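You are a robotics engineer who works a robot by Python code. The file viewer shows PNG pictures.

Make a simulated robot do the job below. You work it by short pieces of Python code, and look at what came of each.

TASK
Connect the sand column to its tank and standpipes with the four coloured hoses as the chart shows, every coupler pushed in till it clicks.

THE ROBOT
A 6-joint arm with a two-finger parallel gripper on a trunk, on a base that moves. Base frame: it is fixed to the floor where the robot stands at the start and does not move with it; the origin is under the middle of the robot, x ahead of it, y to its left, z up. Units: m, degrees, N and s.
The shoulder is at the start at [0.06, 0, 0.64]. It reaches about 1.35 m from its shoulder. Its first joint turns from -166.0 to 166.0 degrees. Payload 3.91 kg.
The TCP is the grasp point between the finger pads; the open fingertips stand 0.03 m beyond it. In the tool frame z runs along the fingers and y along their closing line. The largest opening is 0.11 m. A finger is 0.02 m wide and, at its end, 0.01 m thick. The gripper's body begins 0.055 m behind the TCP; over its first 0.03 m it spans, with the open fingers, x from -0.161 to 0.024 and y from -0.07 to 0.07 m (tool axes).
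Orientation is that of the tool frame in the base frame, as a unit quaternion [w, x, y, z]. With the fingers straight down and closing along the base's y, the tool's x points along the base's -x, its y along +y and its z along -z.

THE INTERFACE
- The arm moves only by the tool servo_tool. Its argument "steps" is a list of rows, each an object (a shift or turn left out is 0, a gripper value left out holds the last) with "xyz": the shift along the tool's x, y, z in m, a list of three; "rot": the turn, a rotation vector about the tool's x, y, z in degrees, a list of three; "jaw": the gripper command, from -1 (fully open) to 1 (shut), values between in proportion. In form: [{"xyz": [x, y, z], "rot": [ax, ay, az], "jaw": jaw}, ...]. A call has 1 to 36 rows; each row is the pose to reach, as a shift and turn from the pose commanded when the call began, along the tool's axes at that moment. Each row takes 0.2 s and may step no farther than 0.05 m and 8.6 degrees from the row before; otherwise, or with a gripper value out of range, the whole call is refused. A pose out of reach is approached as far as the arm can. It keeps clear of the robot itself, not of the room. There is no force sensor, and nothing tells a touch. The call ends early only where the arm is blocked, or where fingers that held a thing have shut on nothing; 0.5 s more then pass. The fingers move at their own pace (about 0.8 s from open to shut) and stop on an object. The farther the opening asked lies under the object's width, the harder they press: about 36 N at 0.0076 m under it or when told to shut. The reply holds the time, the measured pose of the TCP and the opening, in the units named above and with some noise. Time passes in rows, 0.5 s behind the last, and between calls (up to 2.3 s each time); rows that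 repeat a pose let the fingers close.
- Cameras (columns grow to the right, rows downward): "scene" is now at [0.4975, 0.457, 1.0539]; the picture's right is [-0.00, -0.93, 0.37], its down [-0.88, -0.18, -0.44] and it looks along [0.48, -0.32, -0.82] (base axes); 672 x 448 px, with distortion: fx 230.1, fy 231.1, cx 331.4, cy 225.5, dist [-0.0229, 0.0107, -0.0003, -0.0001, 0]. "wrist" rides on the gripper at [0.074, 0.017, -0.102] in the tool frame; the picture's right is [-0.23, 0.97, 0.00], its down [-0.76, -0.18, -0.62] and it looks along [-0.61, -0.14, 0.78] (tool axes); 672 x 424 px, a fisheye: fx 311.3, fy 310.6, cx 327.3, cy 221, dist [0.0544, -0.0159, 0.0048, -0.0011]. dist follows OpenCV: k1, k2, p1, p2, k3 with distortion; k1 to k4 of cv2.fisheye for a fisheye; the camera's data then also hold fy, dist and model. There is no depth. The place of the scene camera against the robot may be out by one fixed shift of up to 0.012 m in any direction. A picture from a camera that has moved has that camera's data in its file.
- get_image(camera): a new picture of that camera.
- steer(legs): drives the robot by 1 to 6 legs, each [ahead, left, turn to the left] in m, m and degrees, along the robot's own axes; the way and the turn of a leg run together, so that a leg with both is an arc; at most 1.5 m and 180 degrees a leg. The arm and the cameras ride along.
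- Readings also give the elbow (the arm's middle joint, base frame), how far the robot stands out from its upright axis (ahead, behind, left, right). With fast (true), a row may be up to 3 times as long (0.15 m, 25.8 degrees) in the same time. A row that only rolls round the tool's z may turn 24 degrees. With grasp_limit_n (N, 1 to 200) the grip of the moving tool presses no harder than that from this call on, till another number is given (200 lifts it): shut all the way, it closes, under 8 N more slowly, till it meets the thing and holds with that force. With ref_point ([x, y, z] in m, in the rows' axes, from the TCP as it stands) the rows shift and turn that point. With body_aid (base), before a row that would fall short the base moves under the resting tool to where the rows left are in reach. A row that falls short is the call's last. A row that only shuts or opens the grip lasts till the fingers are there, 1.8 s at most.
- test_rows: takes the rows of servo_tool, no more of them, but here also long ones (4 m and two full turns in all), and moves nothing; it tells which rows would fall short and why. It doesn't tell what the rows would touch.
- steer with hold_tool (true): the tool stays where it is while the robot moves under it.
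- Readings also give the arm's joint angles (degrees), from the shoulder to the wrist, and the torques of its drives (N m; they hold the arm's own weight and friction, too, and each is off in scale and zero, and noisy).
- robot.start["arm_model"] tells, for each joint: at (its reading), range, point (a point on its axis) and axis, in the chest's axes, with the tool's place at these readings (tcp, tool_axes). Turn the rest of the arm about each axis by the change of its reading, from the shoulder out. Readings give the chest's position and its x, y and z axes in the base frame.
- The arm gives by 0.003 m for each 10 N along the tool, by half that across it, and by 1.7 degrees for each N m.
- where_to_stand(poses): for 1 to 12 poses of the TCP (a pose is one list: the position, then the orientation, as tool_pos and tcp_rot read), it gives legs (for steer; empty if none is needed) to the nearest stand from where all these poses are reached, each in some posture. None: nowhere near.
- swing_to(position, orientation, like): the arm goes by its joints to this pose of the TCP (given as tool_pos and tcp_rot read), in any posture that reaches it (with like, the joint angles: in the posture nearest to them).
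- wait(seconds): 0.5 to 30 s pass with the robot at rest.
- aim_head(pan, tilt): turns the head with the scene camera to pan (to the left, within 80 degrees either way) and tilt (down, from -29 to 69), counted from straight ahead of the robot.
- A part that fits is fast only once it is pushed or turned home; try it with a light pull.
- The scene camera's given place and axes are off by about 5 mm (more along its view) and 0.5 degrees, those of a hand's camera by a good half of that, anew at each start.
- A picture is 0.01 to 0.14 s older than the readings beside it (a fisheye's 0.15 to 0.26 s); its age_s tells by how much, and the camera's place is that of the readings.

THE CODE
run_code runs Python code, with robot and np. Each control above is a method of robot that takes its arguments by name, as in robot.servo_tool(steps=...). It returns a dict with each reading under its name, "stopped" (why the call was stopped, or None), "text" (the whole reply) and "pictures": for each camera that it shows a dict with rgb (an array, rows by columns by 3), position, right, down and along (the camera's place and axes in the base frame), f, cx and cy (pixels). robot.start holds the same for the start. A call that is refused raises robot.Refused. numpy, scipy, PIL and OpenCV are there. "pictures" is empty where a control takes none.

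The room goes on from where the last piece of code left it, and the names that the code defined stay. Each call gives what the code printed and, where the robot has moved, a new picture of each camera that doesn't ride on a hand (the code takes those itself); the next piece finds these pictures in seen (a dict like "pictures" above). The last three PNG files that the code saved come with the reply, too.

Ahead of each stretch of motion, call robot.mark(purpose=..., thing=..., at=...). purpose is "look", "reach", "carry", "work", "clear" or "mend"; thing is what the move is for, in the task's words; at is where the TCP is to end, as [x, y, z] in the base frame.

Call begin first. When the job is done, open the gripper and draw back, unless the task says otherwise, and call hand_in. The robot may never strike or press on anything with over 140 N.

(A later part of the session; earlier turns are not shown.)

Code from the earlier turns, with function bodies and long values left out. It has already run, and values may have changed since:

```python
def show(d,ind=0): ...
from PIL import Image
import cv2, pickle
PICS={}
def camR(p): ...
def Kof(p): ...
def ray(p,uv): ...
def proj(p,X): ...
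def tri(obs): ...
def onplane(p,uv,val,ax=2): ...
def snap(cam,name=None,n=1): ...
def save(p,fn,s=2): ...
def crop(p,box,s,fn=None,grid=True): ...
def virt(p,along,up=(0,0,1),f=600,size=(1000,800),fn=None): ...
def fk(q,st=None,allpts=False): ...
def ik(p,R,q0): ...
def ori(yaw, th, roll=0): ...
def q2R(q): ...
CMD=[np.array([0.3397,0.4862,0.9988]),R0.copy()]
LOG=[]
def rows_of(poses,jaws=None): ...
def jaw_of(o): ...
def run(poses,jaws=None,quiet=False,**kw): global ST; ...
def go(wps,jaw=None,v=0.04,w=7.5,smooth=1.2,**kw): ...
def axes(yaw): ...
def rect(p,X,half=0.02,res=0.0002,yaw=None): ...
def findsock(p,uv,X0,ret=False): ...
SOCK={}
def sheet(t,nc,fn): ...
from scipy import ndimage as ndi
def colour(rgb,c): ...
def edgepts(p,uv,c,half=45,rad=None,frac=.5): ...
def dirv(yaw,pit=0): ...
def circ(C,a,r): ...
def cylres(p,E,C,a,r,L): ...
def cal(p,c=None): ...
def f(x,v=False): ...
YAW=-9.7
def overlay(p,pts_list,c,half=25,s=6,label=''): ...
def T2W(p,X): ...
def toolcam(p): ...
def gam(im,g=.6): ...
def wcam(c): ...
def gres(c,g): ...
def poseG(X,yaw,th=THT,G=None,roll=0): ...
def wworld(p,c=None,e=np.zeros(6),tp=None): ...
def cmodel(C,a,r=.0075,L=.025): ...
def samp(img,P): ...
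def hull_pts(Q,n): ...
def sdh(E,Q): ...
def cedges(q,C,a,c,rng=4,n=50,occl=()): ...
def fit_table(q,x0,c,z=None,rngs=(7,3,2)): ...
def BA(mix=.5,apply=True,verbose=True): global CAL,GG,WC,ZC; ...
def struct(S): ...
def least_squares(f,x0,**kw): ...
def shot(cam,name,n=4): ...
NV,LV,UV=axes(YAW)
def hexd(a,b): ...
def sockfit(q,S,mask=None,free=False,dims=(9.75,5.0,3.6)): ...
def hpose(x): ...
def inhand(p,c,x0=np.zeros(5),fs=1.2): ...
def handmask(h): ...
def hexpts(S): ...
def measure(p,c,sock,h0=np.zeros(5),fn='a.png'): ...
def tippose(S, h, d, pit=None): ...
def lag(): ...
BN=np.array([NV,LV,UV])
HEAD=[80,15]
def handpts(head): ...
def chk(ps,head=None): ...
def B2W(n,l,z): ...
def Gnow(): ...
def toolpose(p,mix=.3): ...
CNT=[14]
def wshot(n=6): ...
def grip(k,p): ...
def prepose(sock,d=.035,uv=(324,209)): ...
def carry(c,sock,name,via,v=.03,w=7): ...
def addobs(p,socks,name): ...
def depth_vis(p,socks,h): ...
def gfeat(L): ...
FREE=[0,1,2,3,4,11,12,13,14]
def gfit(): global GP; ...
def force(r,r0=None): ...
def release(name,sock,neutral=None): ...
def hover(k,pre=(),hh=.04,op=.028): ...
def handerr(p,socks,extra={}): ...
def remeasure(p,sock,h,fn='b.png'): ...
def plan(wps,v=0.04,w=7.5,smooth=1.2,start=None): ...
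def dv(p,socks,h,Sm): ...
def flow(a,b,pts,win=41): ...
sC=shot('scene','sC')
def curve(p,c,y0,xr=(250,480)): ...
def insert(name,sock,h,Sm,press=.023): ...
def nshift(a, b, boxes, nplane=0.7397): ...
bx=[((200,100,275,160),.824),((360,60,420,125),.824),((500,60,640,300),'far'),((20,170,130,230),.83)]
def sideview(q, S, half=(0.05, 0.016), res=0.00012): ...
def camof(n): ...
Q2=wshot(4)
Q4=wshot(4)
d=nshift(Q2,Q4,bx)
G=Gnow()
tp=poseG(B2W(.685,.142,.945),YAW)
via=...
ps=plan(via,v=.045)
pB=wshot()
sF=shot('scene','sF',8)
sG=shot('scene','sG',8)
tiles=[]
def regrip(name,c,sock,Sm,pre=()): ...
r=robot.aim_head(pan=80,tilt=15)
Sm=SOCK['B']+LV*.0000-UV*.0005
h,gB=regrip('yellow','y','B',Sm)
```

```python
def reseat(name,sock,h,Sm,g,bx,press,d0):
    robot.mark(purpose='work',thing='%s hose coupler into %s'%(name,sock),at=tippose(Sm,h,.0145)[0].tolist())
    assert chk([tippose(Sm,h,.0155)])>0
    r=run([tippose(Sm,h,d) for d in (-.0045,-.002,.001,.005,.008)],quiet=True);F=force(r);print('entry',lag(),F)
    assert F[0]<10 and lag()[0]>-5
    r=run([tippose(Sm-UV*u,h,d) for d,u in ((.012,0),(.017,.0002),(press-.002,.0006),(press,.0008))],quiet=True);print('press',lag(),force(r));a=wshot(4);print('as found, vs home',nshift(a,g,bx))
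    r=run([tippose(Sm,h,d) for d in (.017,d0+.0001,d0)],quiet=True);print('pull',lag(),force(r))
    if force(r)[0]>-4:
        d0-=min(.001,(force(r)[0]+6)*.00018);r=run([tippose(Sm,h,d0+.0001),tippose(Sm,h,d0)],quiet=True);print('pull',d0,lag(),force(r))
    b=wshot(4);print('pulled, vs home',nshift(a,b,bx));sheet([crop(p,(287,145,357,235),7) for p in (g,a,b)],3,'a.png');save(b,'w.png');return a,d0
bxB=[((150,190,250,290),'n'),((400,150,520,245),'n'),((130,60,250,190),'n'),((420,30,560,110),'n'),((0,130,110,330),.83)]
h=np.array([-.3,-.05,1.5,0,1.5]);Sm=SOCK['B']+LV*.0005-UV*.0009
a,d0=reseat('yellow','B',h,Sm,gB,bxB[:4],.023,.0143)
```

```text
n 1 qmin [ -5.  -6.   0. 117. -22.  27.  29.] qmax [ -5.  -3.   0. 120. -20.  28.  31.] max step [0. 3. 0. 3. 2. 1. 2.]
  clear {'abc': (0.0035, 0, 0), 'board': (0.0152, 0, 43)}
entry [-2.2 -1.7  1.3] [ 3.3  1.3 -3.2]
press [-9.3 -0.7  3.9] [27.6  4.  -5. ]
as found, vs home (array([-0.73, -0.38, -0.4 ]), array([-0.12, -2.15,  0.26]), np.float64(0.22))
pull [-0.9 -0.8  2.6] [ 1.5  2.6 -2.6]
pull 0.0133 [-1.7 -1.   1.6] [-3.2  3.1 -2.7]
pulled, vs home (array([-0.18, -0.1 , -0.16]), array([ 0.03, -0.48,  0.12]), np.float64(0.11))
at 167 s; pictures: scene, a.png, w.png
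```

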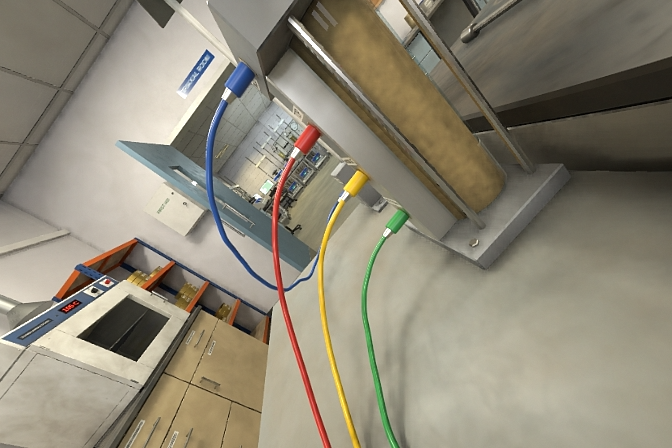

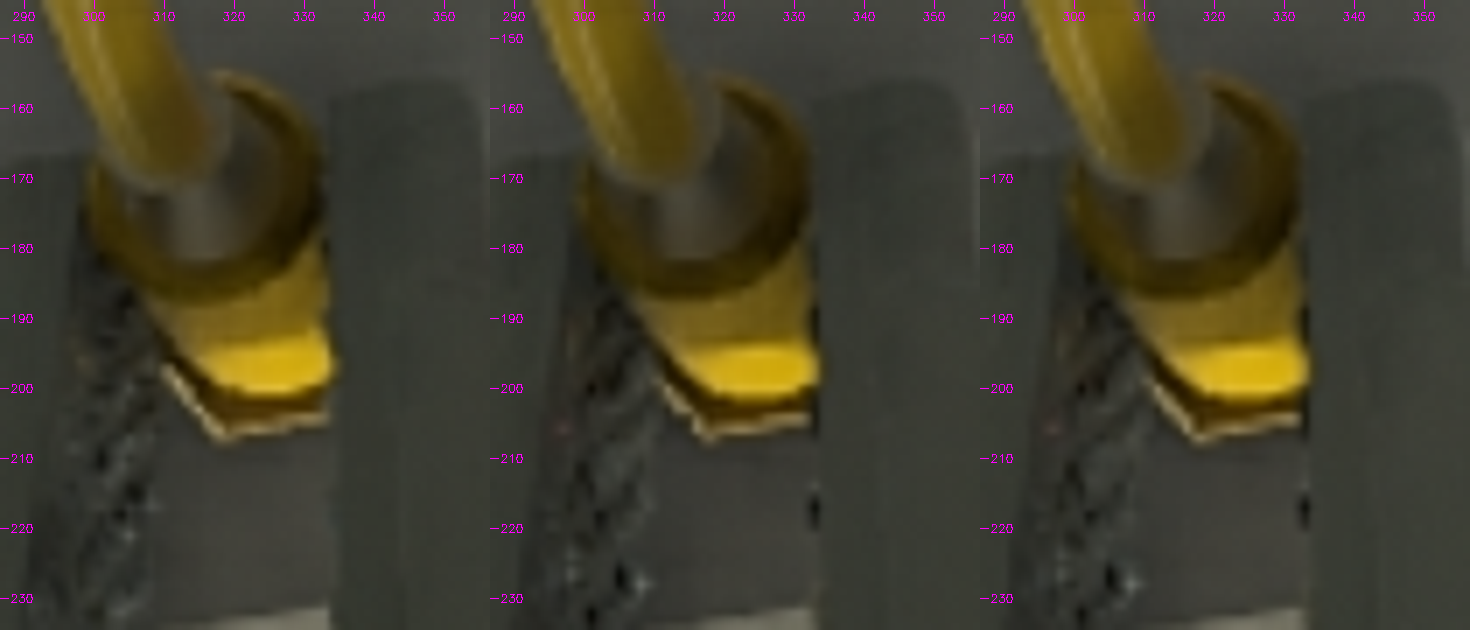

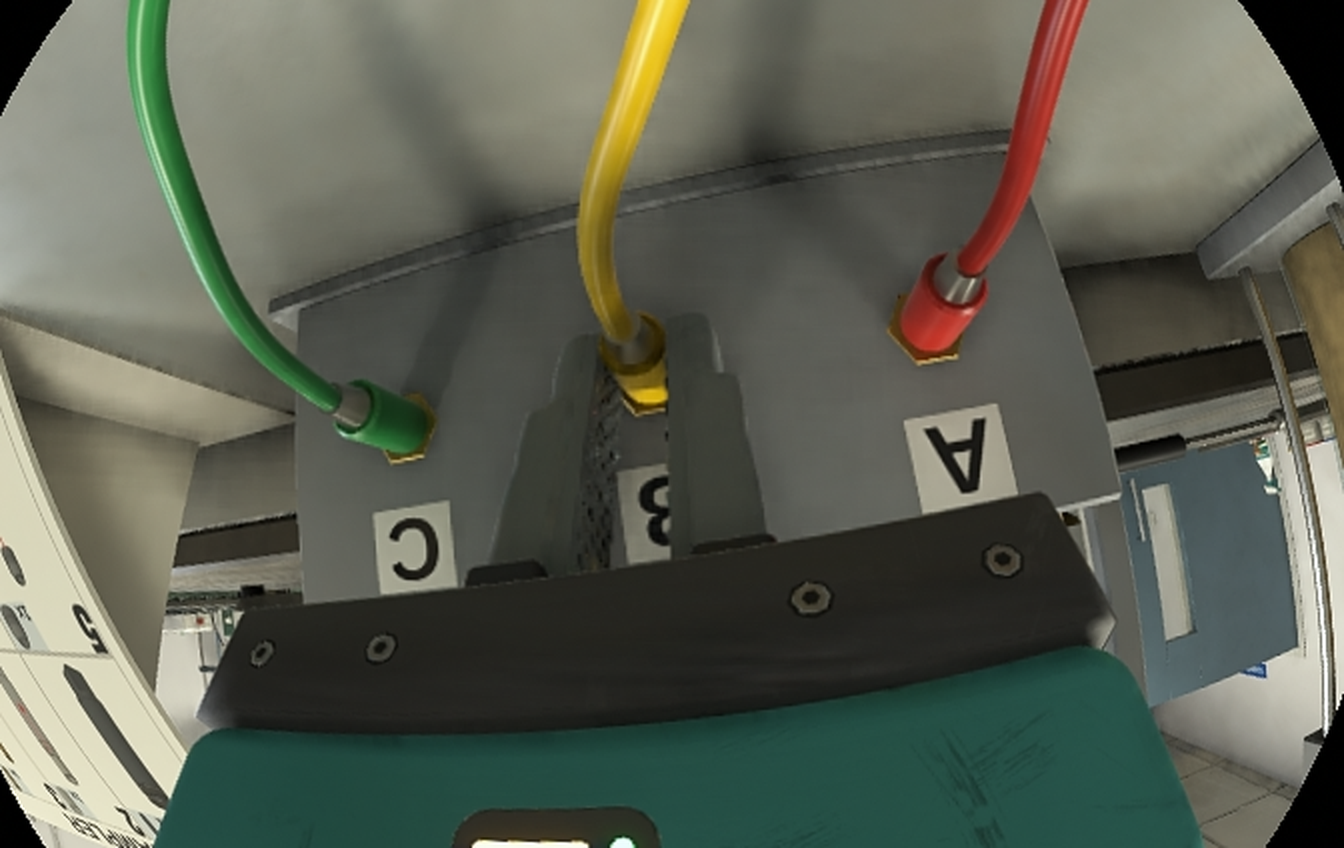

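```python
r=run([tippose(Sm,h,.0129),tippose(Sm,h,.0128)],quiet=True);print('pull',lag(),force(r));b=wshot(4);d=nshift(a,b,bxB[:4]);print(d)
assert d[0][0]>-.35
G=Gnow();release('yellow','B')
Sm=SOCK['A']+LV*.0002-UV*.0005
h,gA=regrip('red','r','A',Sm,[poseG(G-NV*.012+UV*.03,YAW),poseG(G-NV*.012+UV*.03+LV*.073,YAW)])
```

```text
pull [-1.2 -1.   1.6] [-2.7  2.3 -2.9]
(array([-0.27, -0.12, -0.22]), array([ 0.04, -0.66,  0.11]), np.float64(0.09))
n 9 qmin [-13.  -5.   0. 115. -31.  28.  29.] qmax [ -5.  -1.   0. 117. -20.  32.  44.] max step [2. 1. 0. 1. 2. 1. 4.]
  clear {'abc': (0.0053, 8, 0), 'board': (0.0198, 8, 0)}
grip 0.0143 [-0.8  1.   1.9] [ 1.  -0.1 -0.7]
out [-1.7  0.6 -0.5] [-0.4  0.5  0.1]
in hand [-0.6618 -0.0232  1.2516 -0.4856  1.5183] 0.2286215212975744
socket offset l,u [-0.84 -0.76] 7.125005292350137
at 173 s; pictures: scene, b.png
```

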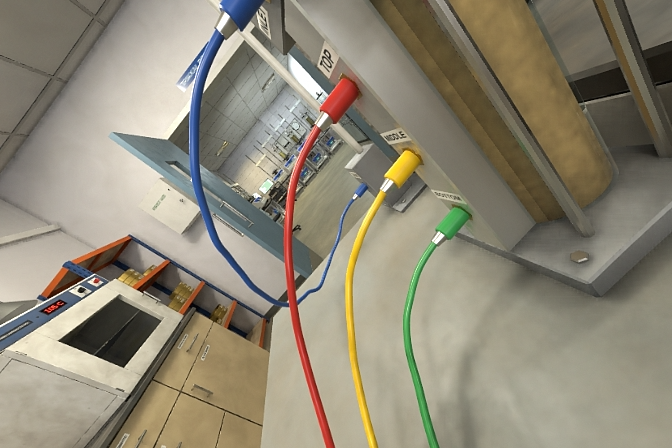

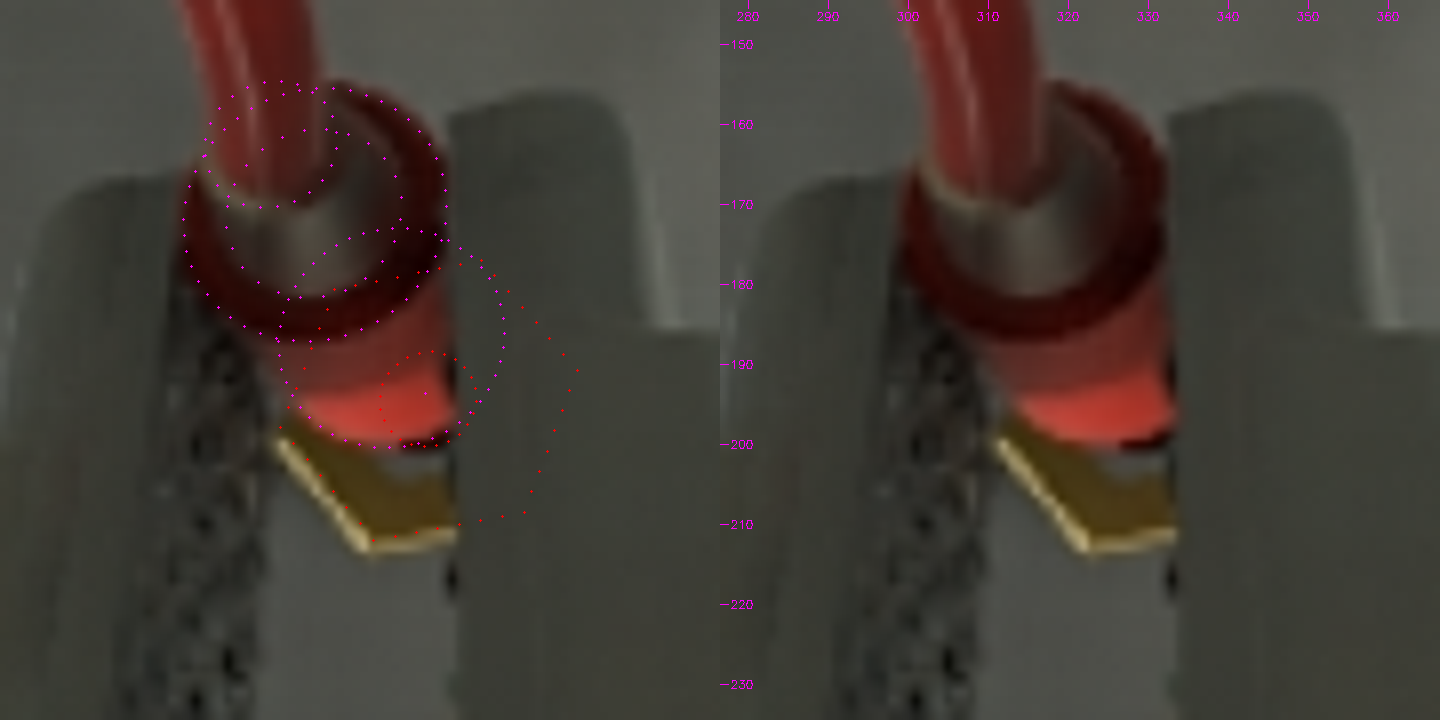

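```python
h=np.array([-.6,0,1.2,-.1,1.3]);Sm=SOCK['A']-LV*.0003-UV*.0009
bxA=[((80,190,250,300),'n'),((370,60,440,250),'n'),((60,100,160,200),'n'),((560,40,660,200),'n')]
a,d0=reseat('red','A',h,Sm,gA,bxA,.0228,.0124);sH=shot('scene','sH',8)
```

```text
n 1 qmin [-13.  -4.   0. 115. -31.  30.  42.] qmax [-12.  -1.   0. 117. -28.  31.  45.] max step [1. 3. 0. 3. 3. 0. 4.]
  clear {'abc': (0.0032, 0, 0), 'board': (0.0156, 0, 43)}
entry [-2.9  0.5  2. ] [ 5.4 -0.1 -2.6]
press [-9.8  0.8  2.6] [28.4 -0.3 -3.7]
as found, vs home (array([-0.28,  0.17,  0.36]), array([-0.19, -1.65, -0.09]), np.float64(0.57))
pull [0.2 0.3 1.8] [ 0.5 -0.4 -3.7]
pull 0.0114 [1.  0.3 1.6] [-4.7 -0.  -3.2]
pulled, vs home (array([ 0.05, -0.06, -0.02]), array([-0.04, -0.94,  0.09]), np.float64(0.37))
at 177 s; pictures: scene, a.png, w.png
```

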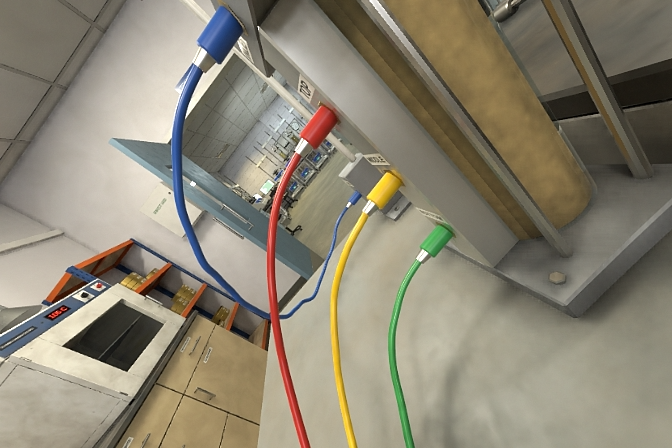

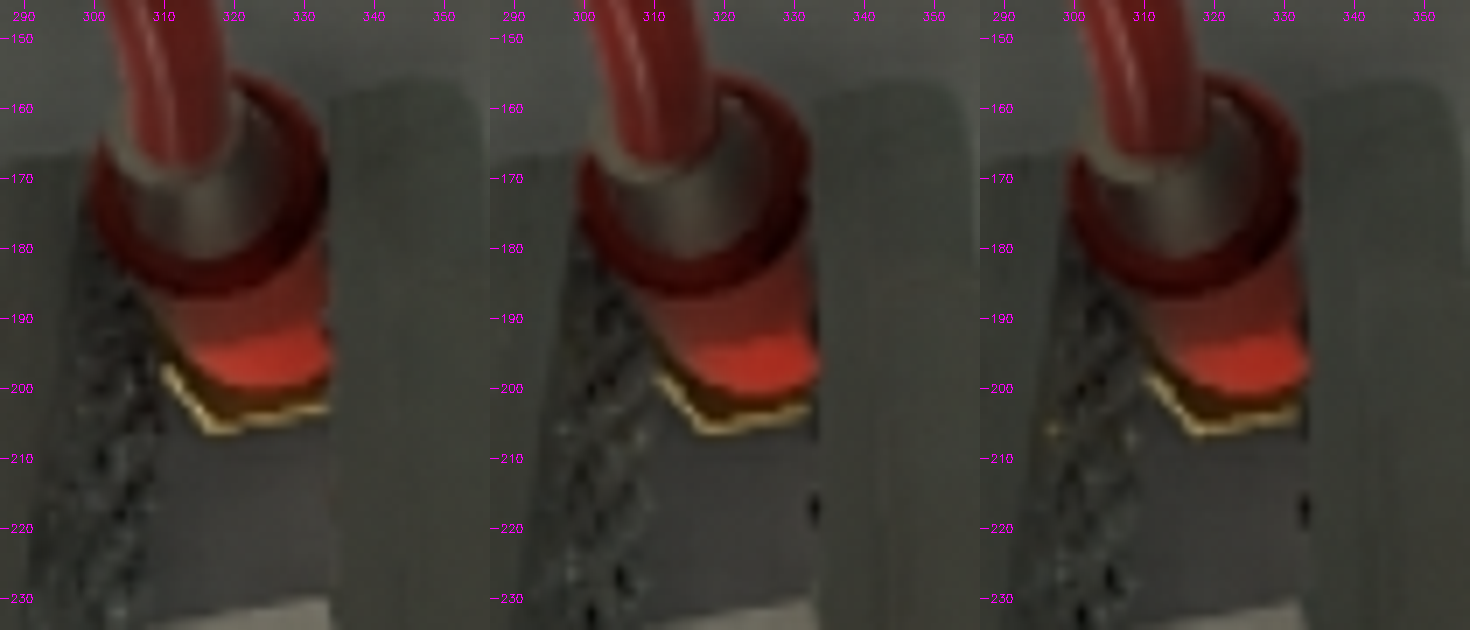

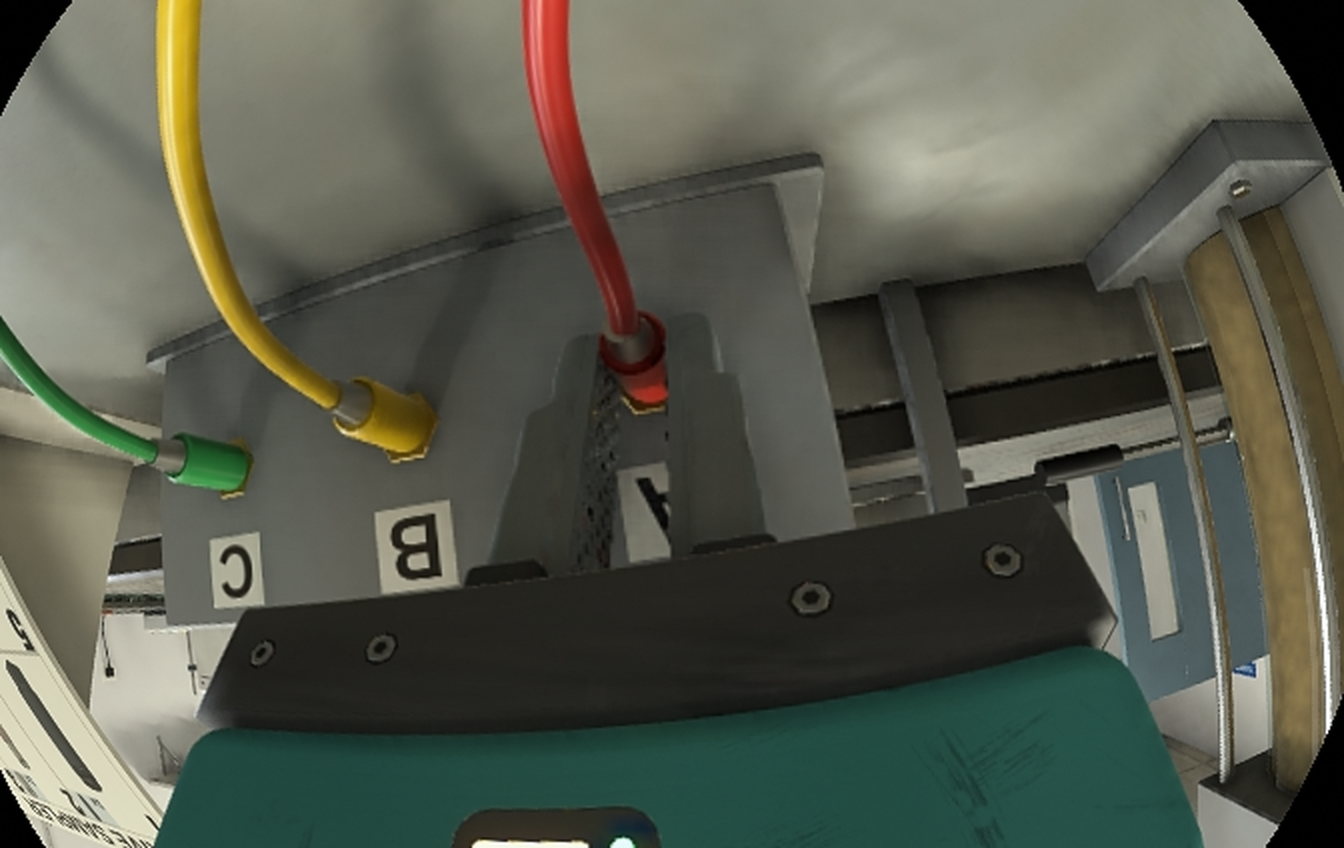

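```python
def sv(q,S,res=0.00006):
    v=np.array(q['position'])-S;v-=NV*(v@NV);v/=np.linalg.norm(v);t=np.cross(NV,v)
    a,b=np.meshgrid(np.arange(-.042,.006,res),np.arange(-.013,.013,res))
    m=proj(q,(S+a[...,None]*NV+b[...,None]*t).reshape(-1,3)).reshape(*a.shape,2).astype(np.float32)
    im=cv2.remap(q['rgb'],m[...,0],m[...,1],cv2.INTER_CUBIC);return im,a[0]*1e3,b[:,0]*1e3
def seat(q,k,c):
    im,a,b=sv(q,SOCK[k]);f=im.astype(float);v=colour(f,c)/(f.sum(2)+30)
    pr=ndi.gaussian_filter1d(v[np.abs(b)<2.2].mean(0),4);g=np.gradient(pr)
    def cen(w,lo,hi): m=(a>lo)&(a<hi);w=np.clip(w[m]-.4*w[m].max(),0,None);return round(float((a[m]*w).sum()/w.sum()),2)
    fe,re=cen(-g,-40,-33),cen(g,-30,-22)
    ch=(f[...,0]-f[...,2])/(f.sum(2)+30);rings=[]
    for s_ in(-1,1):
        w=ch[(b*s_>8.9)&(b*s_<10.2)].mean(0);rings.append(cen(w-np.median(w[(a>-4)&(a<4)]),-3,3))
    print(k,'ferrule end',fe,'rear',re,'ring',rings,'-> stand-off',round(np.mean(rings)-(fe+re)/2,2))
    im=im.copy();cv2.putText(im,k,(2,14),0,.5,(255,0,255));return im
q=cal(sH);print(BN@q['position']);t1=[seat(q,k,c) for k,c in (('INLET','b'),('TOP','r'),('MIDDLE','y'),('BOTTOM','g'))]
q=cal(sC);t=[seat(q,k,c) for k,c in (('TOP','r'),('MIDDLE','y'),('BOTTOM','g'))]
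q=cal(sG);t2=[seat(q,k,c) for k,c in (('A','r'),('B','y'),('C','g'))]
sheet(t1+t2[1:],2,'a.png')
```

```text
[0.693  0.3239 1.0296]
INLET ferrule end -37.52 rear -26.64 ring [0.02, -0.6] -> stand-off 31.79
TOP ferrule end -36.87 rear -25.73 ring [-0.21, -0.77] -> stand-off 30.81
MIDDLE ferrule end -36.91 rear -26.0 ring [-0.39, -0.1] -> stand-off 31.21
BOTTOM ferrule end -37.36 rear -26.18 ring [0.09, -0.38] -> stand-off 31.62
TOP ferrule end -36.77 rear -25.68 ring [-0.41, -2.86] -> stand-off 29.59
MIDDLE ferrule end -36.71 rear -25.88 ring [-0.54, -0.13] -> stand-off 30.96
BOTTOM ferrule end -37.06 rear -26.02 ring [0.23, -0.31] -> stand-off 31.5
A ferrule end -37.59 rear -27.24 ring [1.7, -0.17] -> stand-off 33.18
B ferrule end -37.52 rear -27.37 ring [-0.35, -0.63] -> stand-off 31.96
C ferrule end -36.76 rear -26.34 ring [0.1, 0.14] -> stand-off 31.67
at 177 s; pictures: a.png
```

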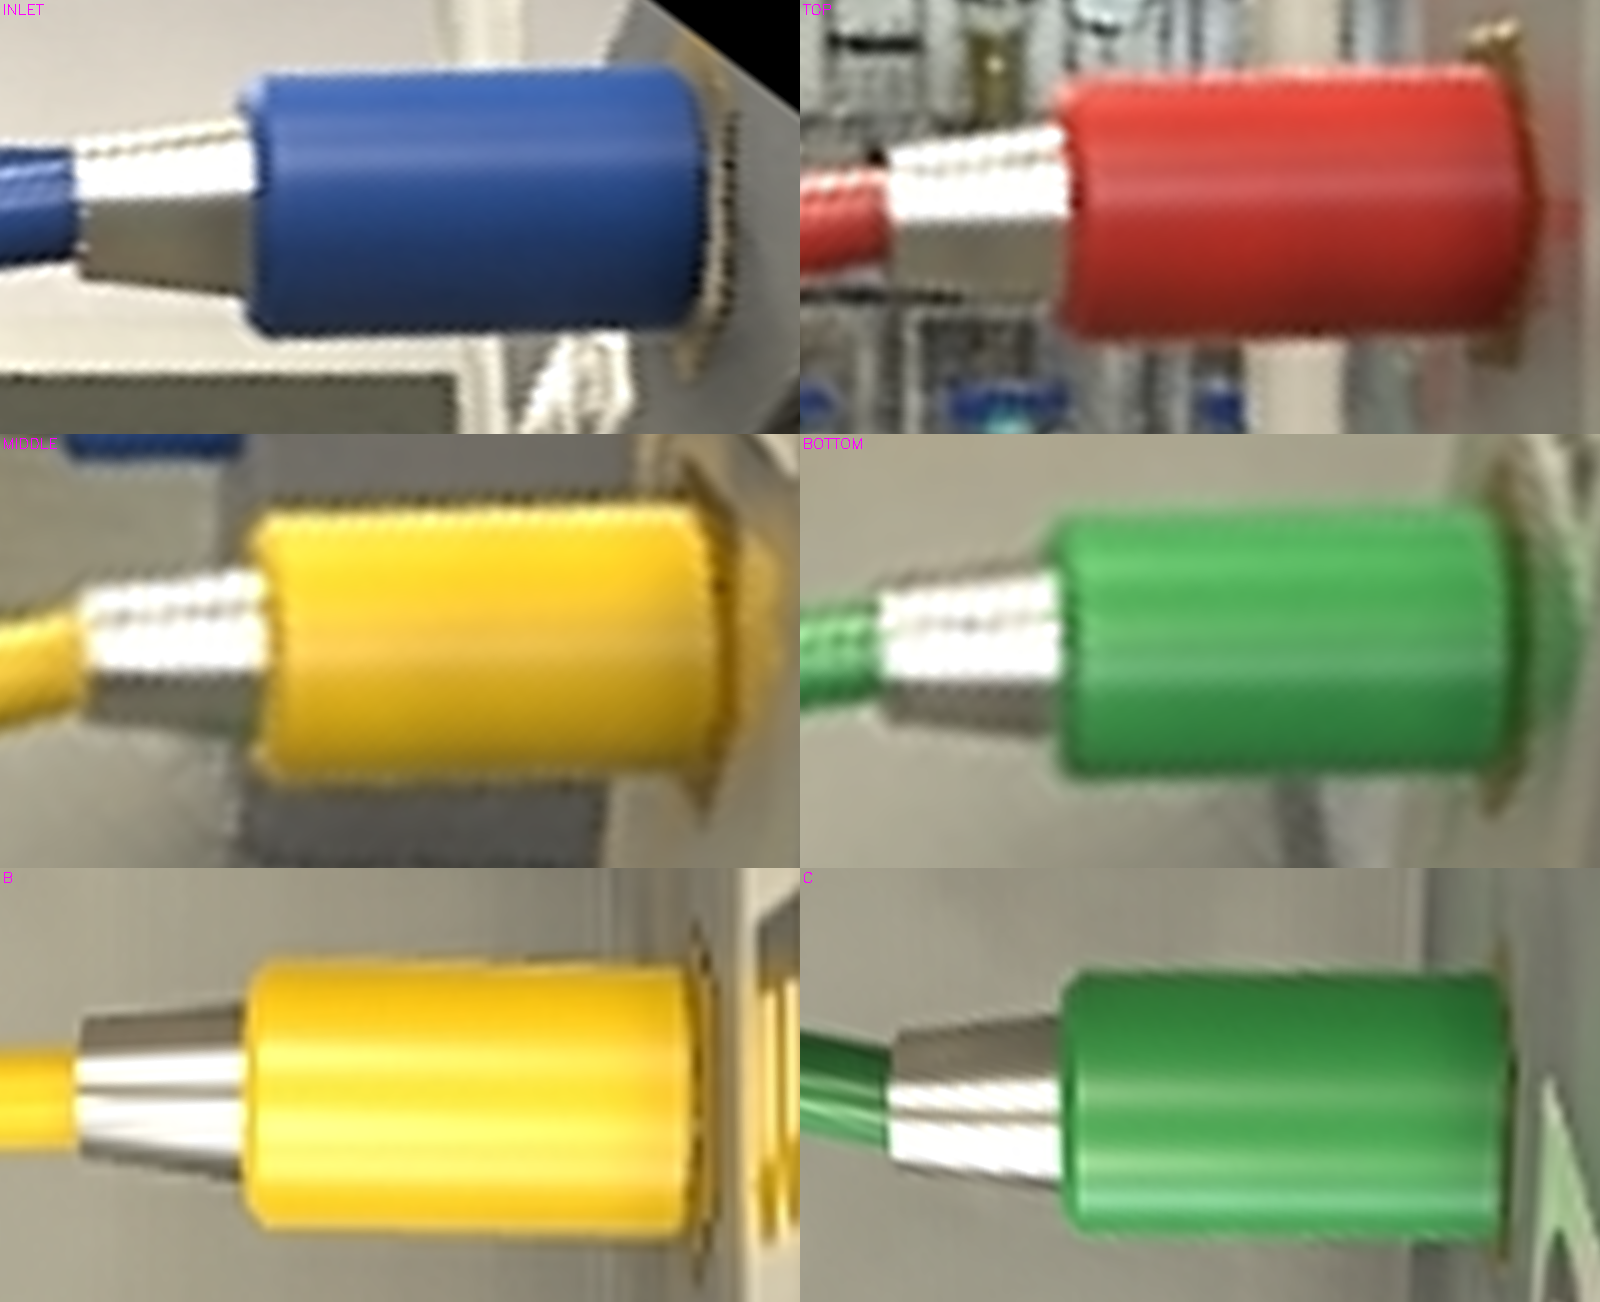

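```python
def planeview(q,l,res=.0002):
    a,b=np.meshgrid(np.arange(.69,.77,res),np.arange(1.135,.835,-res))
    m=proj(q,(a[...,None]*NV+l*LV+b[...,None]*UV).reshape(-1,3)).reshape(*a.shape,2).astype(np.float32)
    return cv2.remap(q['rgb'],m[...,0],m[...,1],cv2.INTER_CUBIC),a[0]*1e3,b[:,0]*1e3
ims=[]
for n in ('sH','sC','sB','sF','w68'):
    q=camof(n);im,a_,b_=planeview(q,.5015);ims.append(im);g=ndi.gaussian_filter(im.astype(float).sum(2),(8,2));G=np.abs(np.gradient(g,axis=1))
    cam=BN@q['position'];le=.5015-np.sign(.5015-cam[1])*.018;ne=(cam[0]+(.7397-cam[0])*(.5015-cam[1])/(le-cam[1]))*1e3;out=[]
    for z in (850,860,870,935,942,1005,1012,1070,1078):
        i=np.abs(b_-z).argmin();m=np.abs(a_-ne)<2.5;w=np.clip(G[i,m]-.5*G[i,m].max(),0,None);out.append(round(float((a_[m]*w).sum()/w.sum()-ne),2))
    print(n,'edge',out);row=[]
    for k,c in (('BOTTOM','g'),('MIDDLE','y'),('TOP','r'),('INLET','b')):
        f=im.astype(float);v=colour(f,c)/(f.sum(2)+30);pr=ndi.gaussian_filter1d(v[np.abs(b_-SOCK[k][2]*1e3)<2].mean(0),1.5);gg=np.gradient(pr)
        def cen(w,lo,hi): m=(a_>lo)&(a_<hi);w=np.clip(w[m]-.4*w[m].max(),0,None);return float((a_[m]*w).sum()/(w.sum()+1e-12))
        row.append((k,round(cen(-gg,699,707)-739.7,2),round(cen(gg,710,718)-739.7,2)))
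    print('   ',row)
Image.fromarray(np.hstack(ims)).resize((1333,1000)).save('a.png')
```

```text
sH edge [2.07, 2.03, 2.07, 2.09, 1.99, 1.79, 1.38, 0.96, -0.22]
    [('BOTTOM', -37.28, -26.17), ('MIDDLE', -36.85, -25.99), ('TOP', -36.82, -25.71), ('INLET', -37.43, -26.63)]
sC edge [2.14, 2.1, 2.11, 2.1, 2.05, 0.55, 2.0, 1.19, -0.23]
    [('BOTTOM', -37.05, -25.97), ('MIDDLE', -36.69, -25.86), ('TOP', -36.73, -25.67), ('INLET', -37.47, -25.85)]
code77:11: RuntimeWarning: invalid value encountered in scalar divide
  i=np.abs(b_-z).argmin();m=np.abs(a_-ne)<2.5;w=np.clip(G[i,m]-.5*G[i,m].max(),0,None);out.append(round(float((a_[m]*w).sum()/w.sum()-ne),2))
sB edge [0.55, 2.32, 2.25, 0.63, 2.17, 0.3, 0.34, nan, nan]
    [('BOTTOM', -35.89, -24.53), ('MIDDLE', -35.03, -23.92), ('TOP', -34.91, -23.65), ('INLET', -739.7, -739.7)]
sF edge [2.13, 2.19, 2.18, 1.6, 2.26, 0.14, 0.09, 0.11, 0.8]
    [('BOTTOM', -36.71, -24.95), ('MIDDLE', -35.74, -24.77), ('TOP', -35.94, -24.43), ('INLET', -36.73, -25.3)]
w68 edge [2.38, 2.18, 2.22, 0.46, 0.72, -0.54, -0.53, nan, nan]
    [('BOTTOM', -35.33, -24.33), ('MIDDLE', -35.67, -24.88), ('TOP', -35.89, -24.45), ('INLET', -739.7, -739.7)]
at 177 s; pictures: a.png
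```

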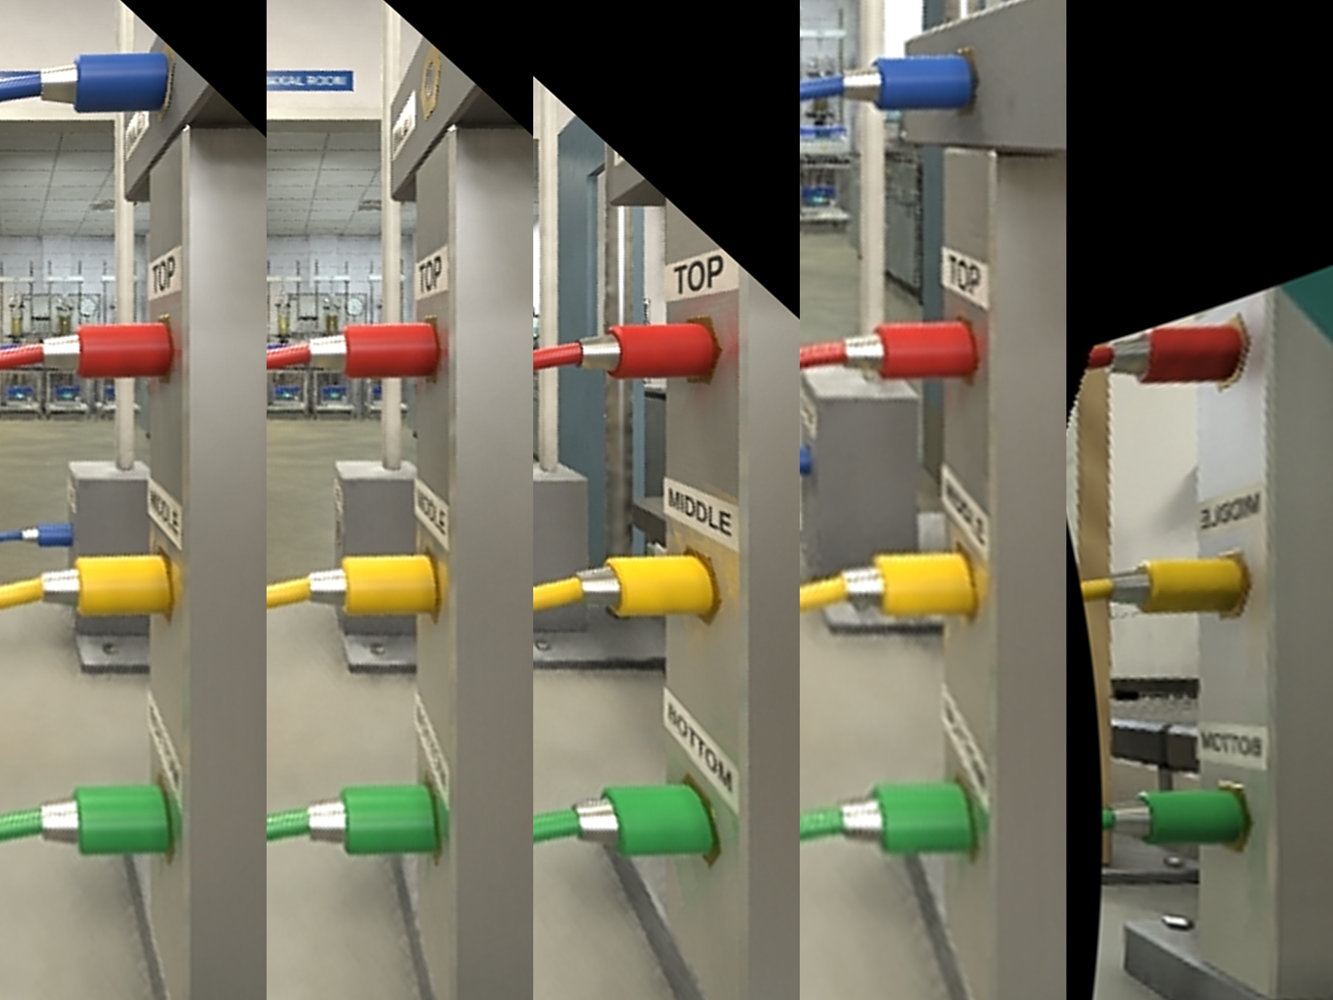

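```python
G=Gnow();release('red','A')
Sm=SOCK['INLET']-LV*.0001-UV*.0005-NV*.0012
h,gI=regrip('blue','b','INLET',Sm,[poseG(G-NV*.035+UV*.05,YAW),poseG(B2W(.69,.37,1.135),YAW),poseG(B2W(.708,.495,1.15),YAW)])
```

```text
n 23 qmin [-35.  -6.   0.  74. -31.  31.  42.] qmax [-12.  12.   0. 115. -28.  67.  51.] max step [1. 2. 0. 3. 1. 2. 1.]
  clear {'column': (0.0064, 22, 3), 'abc': (0.0117, 0, 0), 'board': (0.0246, 0, 43)}
grip 0.0142 [-0.8  0.8  0.5] [1.9 1.  1. ]
out [-0.8 -1.9  1.5] [-0.4 -0.2  0. ]
in hand [-0.1428  0.0307  1.3389 -0.1957  2.0603] 0.17286826950760315
socket offset l,u [ 0.34 -0.78] 8.940243499862689
at 185 s; pictures: scene, b.png
```

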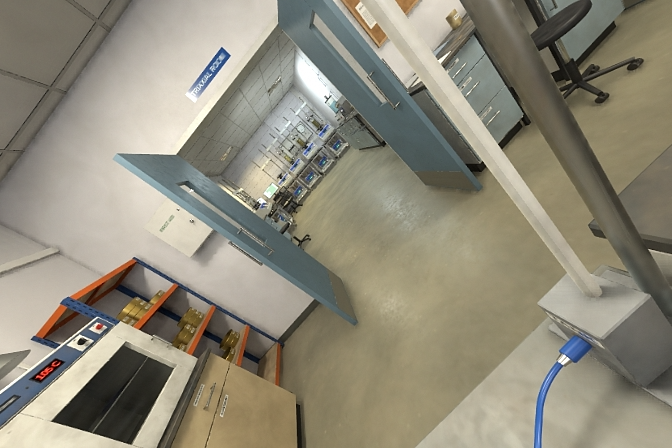

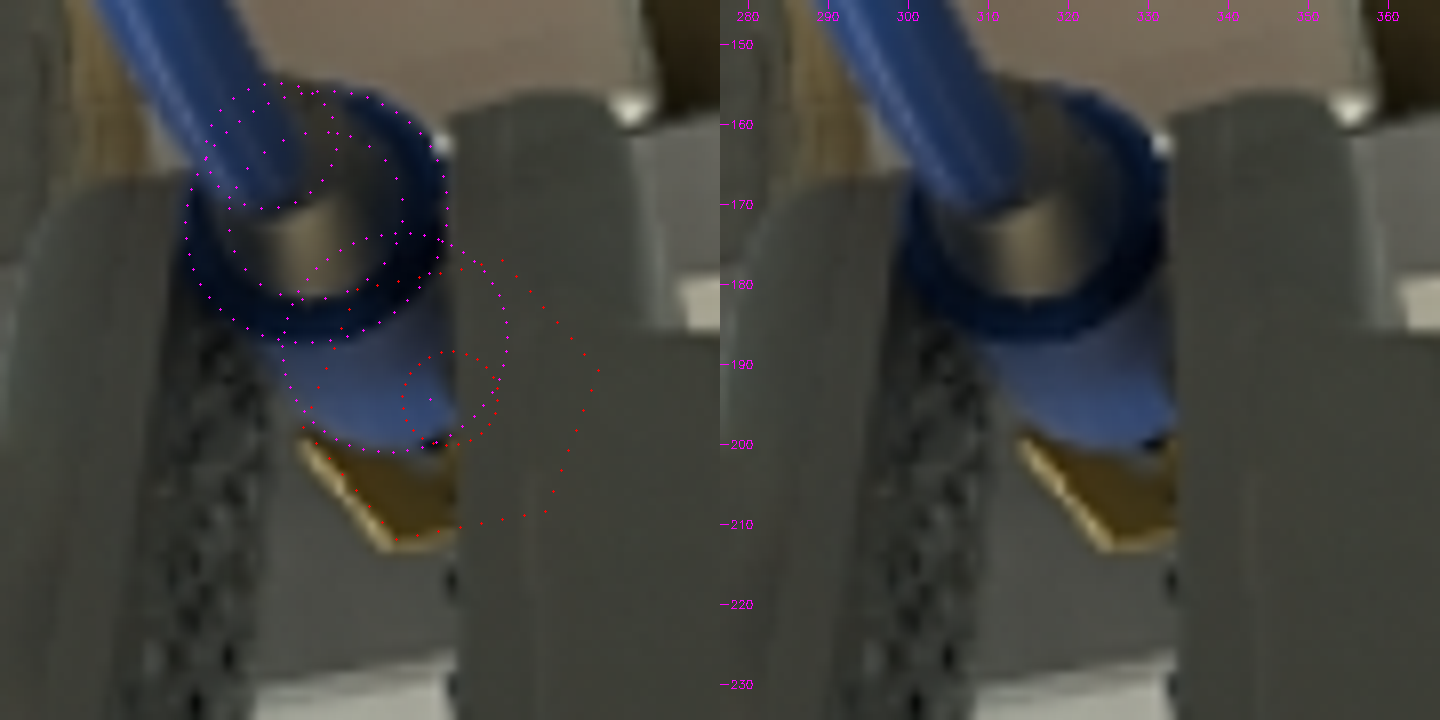

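```python
h=np.array([-.15,.03,1.3,-.05,1.8]);Sm=SOCK['INLET']+LV*.0001-UV*.0005
bxI=[((230,30,350,130),'n'),((360,130,440,230),'n'),((205,160,270,250),'n'),((30,60,130,160),'n')]
a,d0=reseat('blue','INLET',h,Sm,gI,bxI,.022,.0112);sI=shot('scene','sI',8)
q=cal(sI);print(BN@q['position']);Image.fromarray(seat(q,'TANK','b')).save('b.png')
```

```text
n 1 qmin [-36.   9.   0.  75. -32.  64.  49.] qmax [-34.  12.   0.  78. -29.  65.  52.] max step [2. 3. 0. 3. 2. 1. 3.]
  clear {'column': (0.0035, 0, 0)}
entry [-2.5 -1.   2.4] [ 3.3 -1.5 -0.7]
press [-8.1 -0.4  2.8] [23.5 -0.2  1.6]
as found, vs home (array([-0.52,  0.62, -0.15]), array([-0.75, -1.59,  0.24]), np.float64(0.33))
pull [1.5 0.8 1.8] [-2.8 -5.7 -2.6]
pull 0.010624 [1.8 0.9 1.5] [-9.7 -4.3 -2.9]
pulled, vs home (array([ 0.39, -0.21, -0.32]), array([ 0.02, -0.69,  0.54]), np.float64(0.18))
[0.6929 0.608  1.2602]
TANK ferrule end -37.05 rear -25.73 ring [0.64, 1.02] -> stand-off 32.22
at 189 s; pictures: scene, a.png, w.png, b.png
```

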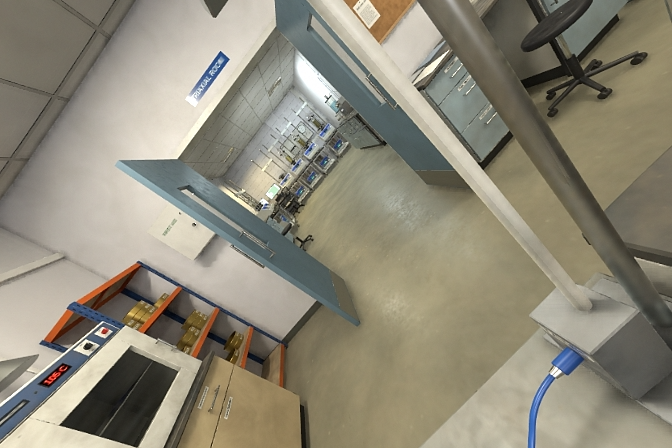

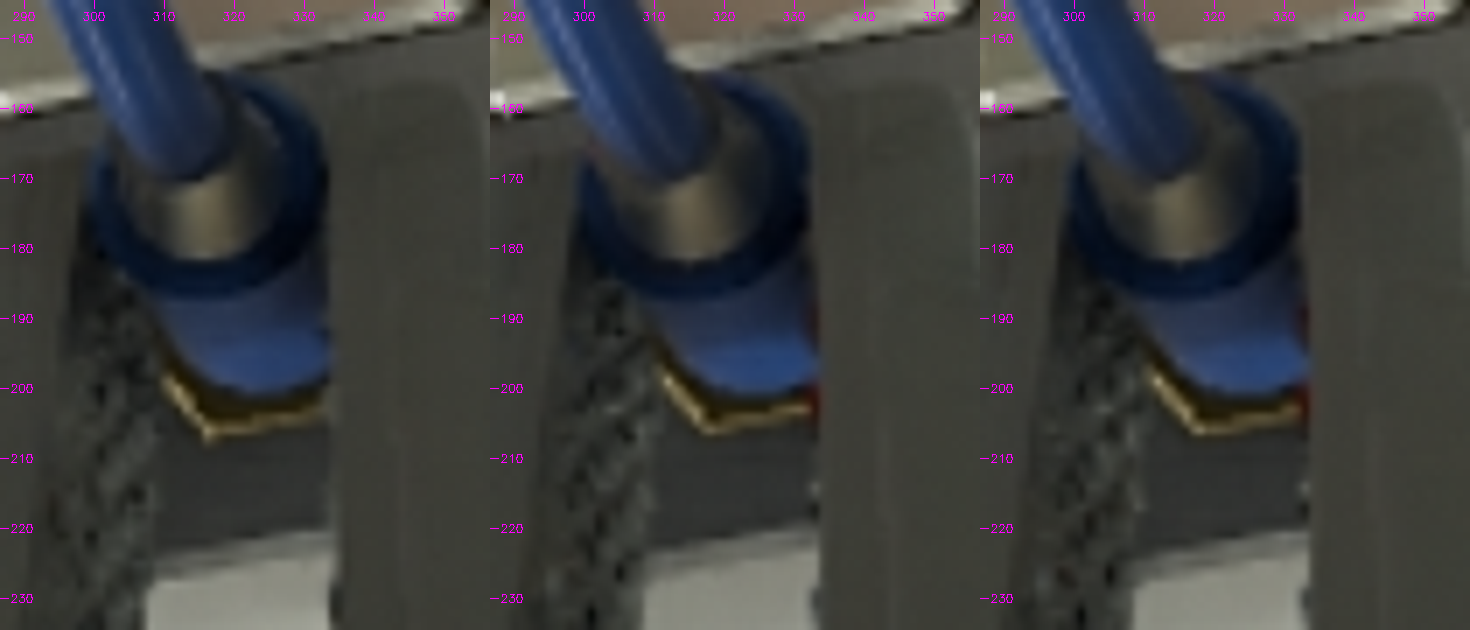

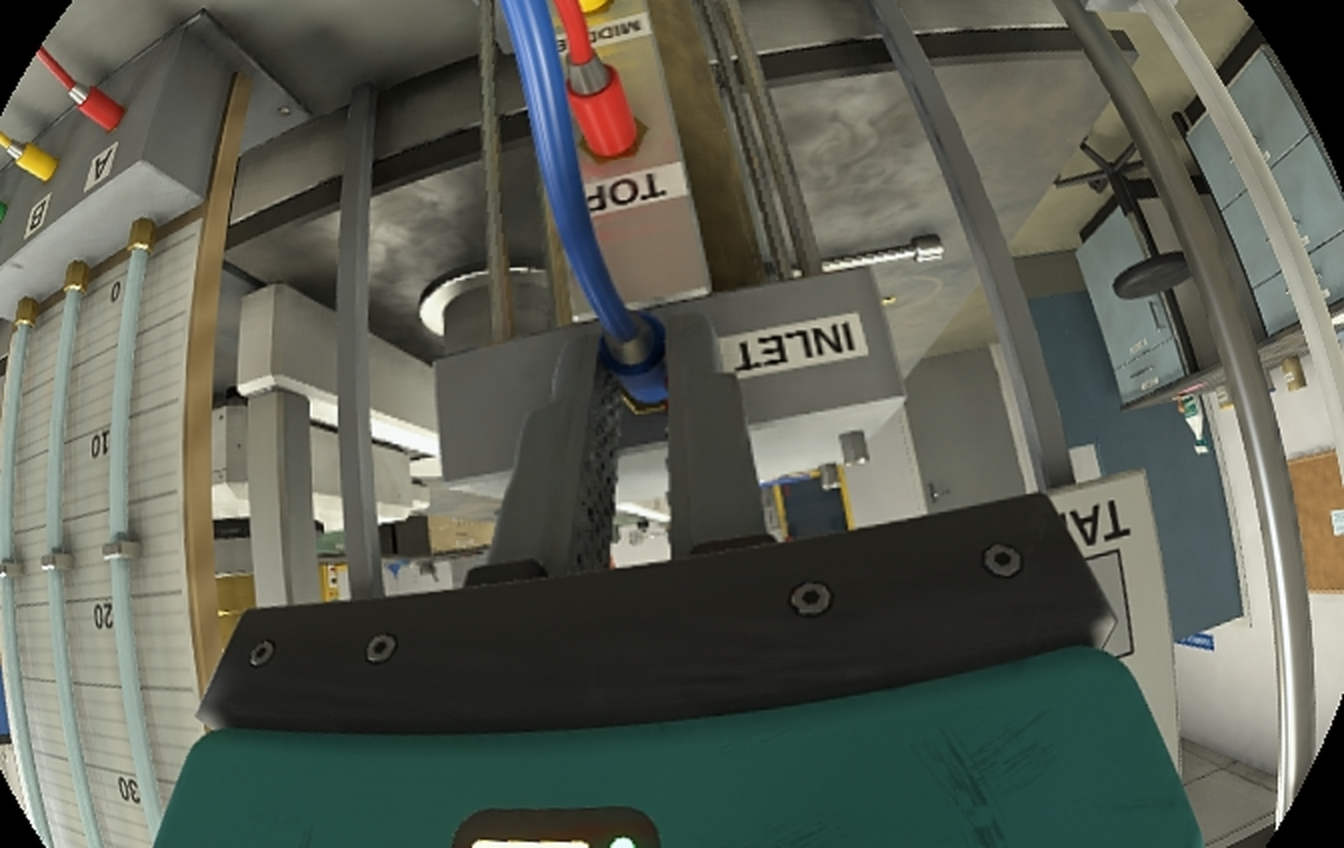

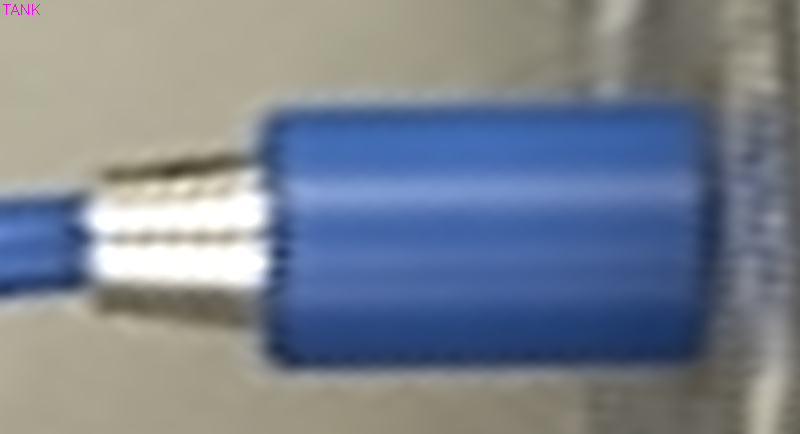

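```python
r=run([tippose(Sm,h,.0135)],quiet=True);print(lag(),force(r));b=wshot(4)
bxI2=[((275,30,350,155),'n'),((360,130,455,205),'n'),((205,170,250,250),'n')]
print(nshift(a,gI,bxI2));d=nshift(a,b,bxI2);print(d,nshift(a,b,bxI))
assert d[0][0]>-.35
G=Gnow();tp=poseG(B2W(.42,.47,1.17),YAW)
ps=plan([poseG(G-NV*.045+UV*.05,YAW),tp]);assert chk(ps)>.003
release('blue','INLET')
robot.mark(purpose='clear',thing='sand column',at=tp[0].tolist())
r=run(ps,[None]*3+[-1]*(len(ps)-3));pf=wshot();save(pf,'w.png')
robot.mark(purpose='look',thing='connected hoses and chart',at=tp[0].tolist())
r=robot.aim_head(pan=0,tilt=-18);HEAD[:]=[0,-18];print(r['text']);sZ=shot('scene','sZ',6);save(sZ,'s.png')
```

```text
[-1.   1.   1.6] [-4.2 -3.1 -1.5]
(array([-2.79,  0.23,  2.69]), array([-2.43,  0.28,  1.01]), np.float64(0.76))
(array([-1.98, -1.8 ,  1.05]), array([ 0.35, -1.2 ,  4.35]), np.float64(0.52)) (array([ 0.22, -0.16, -0.29]), array([-0.19, -0.7 ,  0.39]), np.float64(0.19))
Traceback (most recent call last):
  File "code80", line 5, in <module>
    assert d[0][0]>-.35
           ^^^^^^^^^^^^
AssertionError
at 189 s; pictures: scene
```

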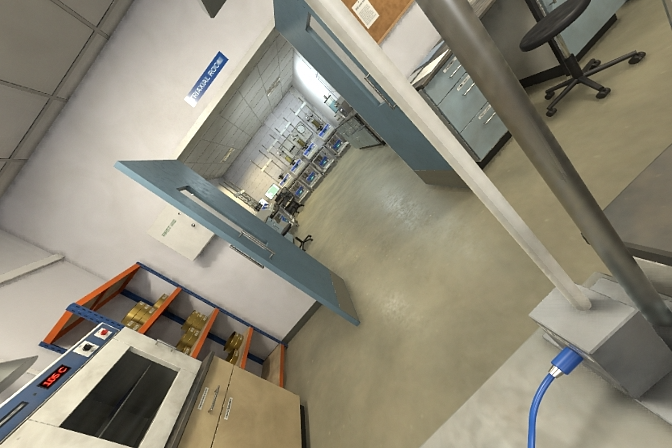

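```python
bxI3=[((305,60,350,105),'n'),((368,150,440,195),'n'),((40,70,62,100),'n'),((8,95,30,122),'n'),((530,240,580,330),'far'),((555,60,650,200),'far')]
bxI3=bxI3[:4]+bxI3[5:]
for p_ in (gI,PICS['w%d'%(CNT[0]-1)],b): print(nshift(a,p_,bxI3))
sheet([crop(p,(287,145,357,235),7) for p in (gI,a,b)],3,'a.png')
```

```text
(array([-0.53,  0.73, -0.66]), array([-0.62, -2.11, -0.19]), np.float64(0.06))
(array([-0.07, -0.2 , -0.5 ]), array([ 0.01, -1.23,  0.24]), np.float64(0.05))
(array([-0.12, -0.16, -0.48]), array([-0.19, -1.16,  0.12]), np.float64(0.05))
at 189 s; pictures: a.png
```

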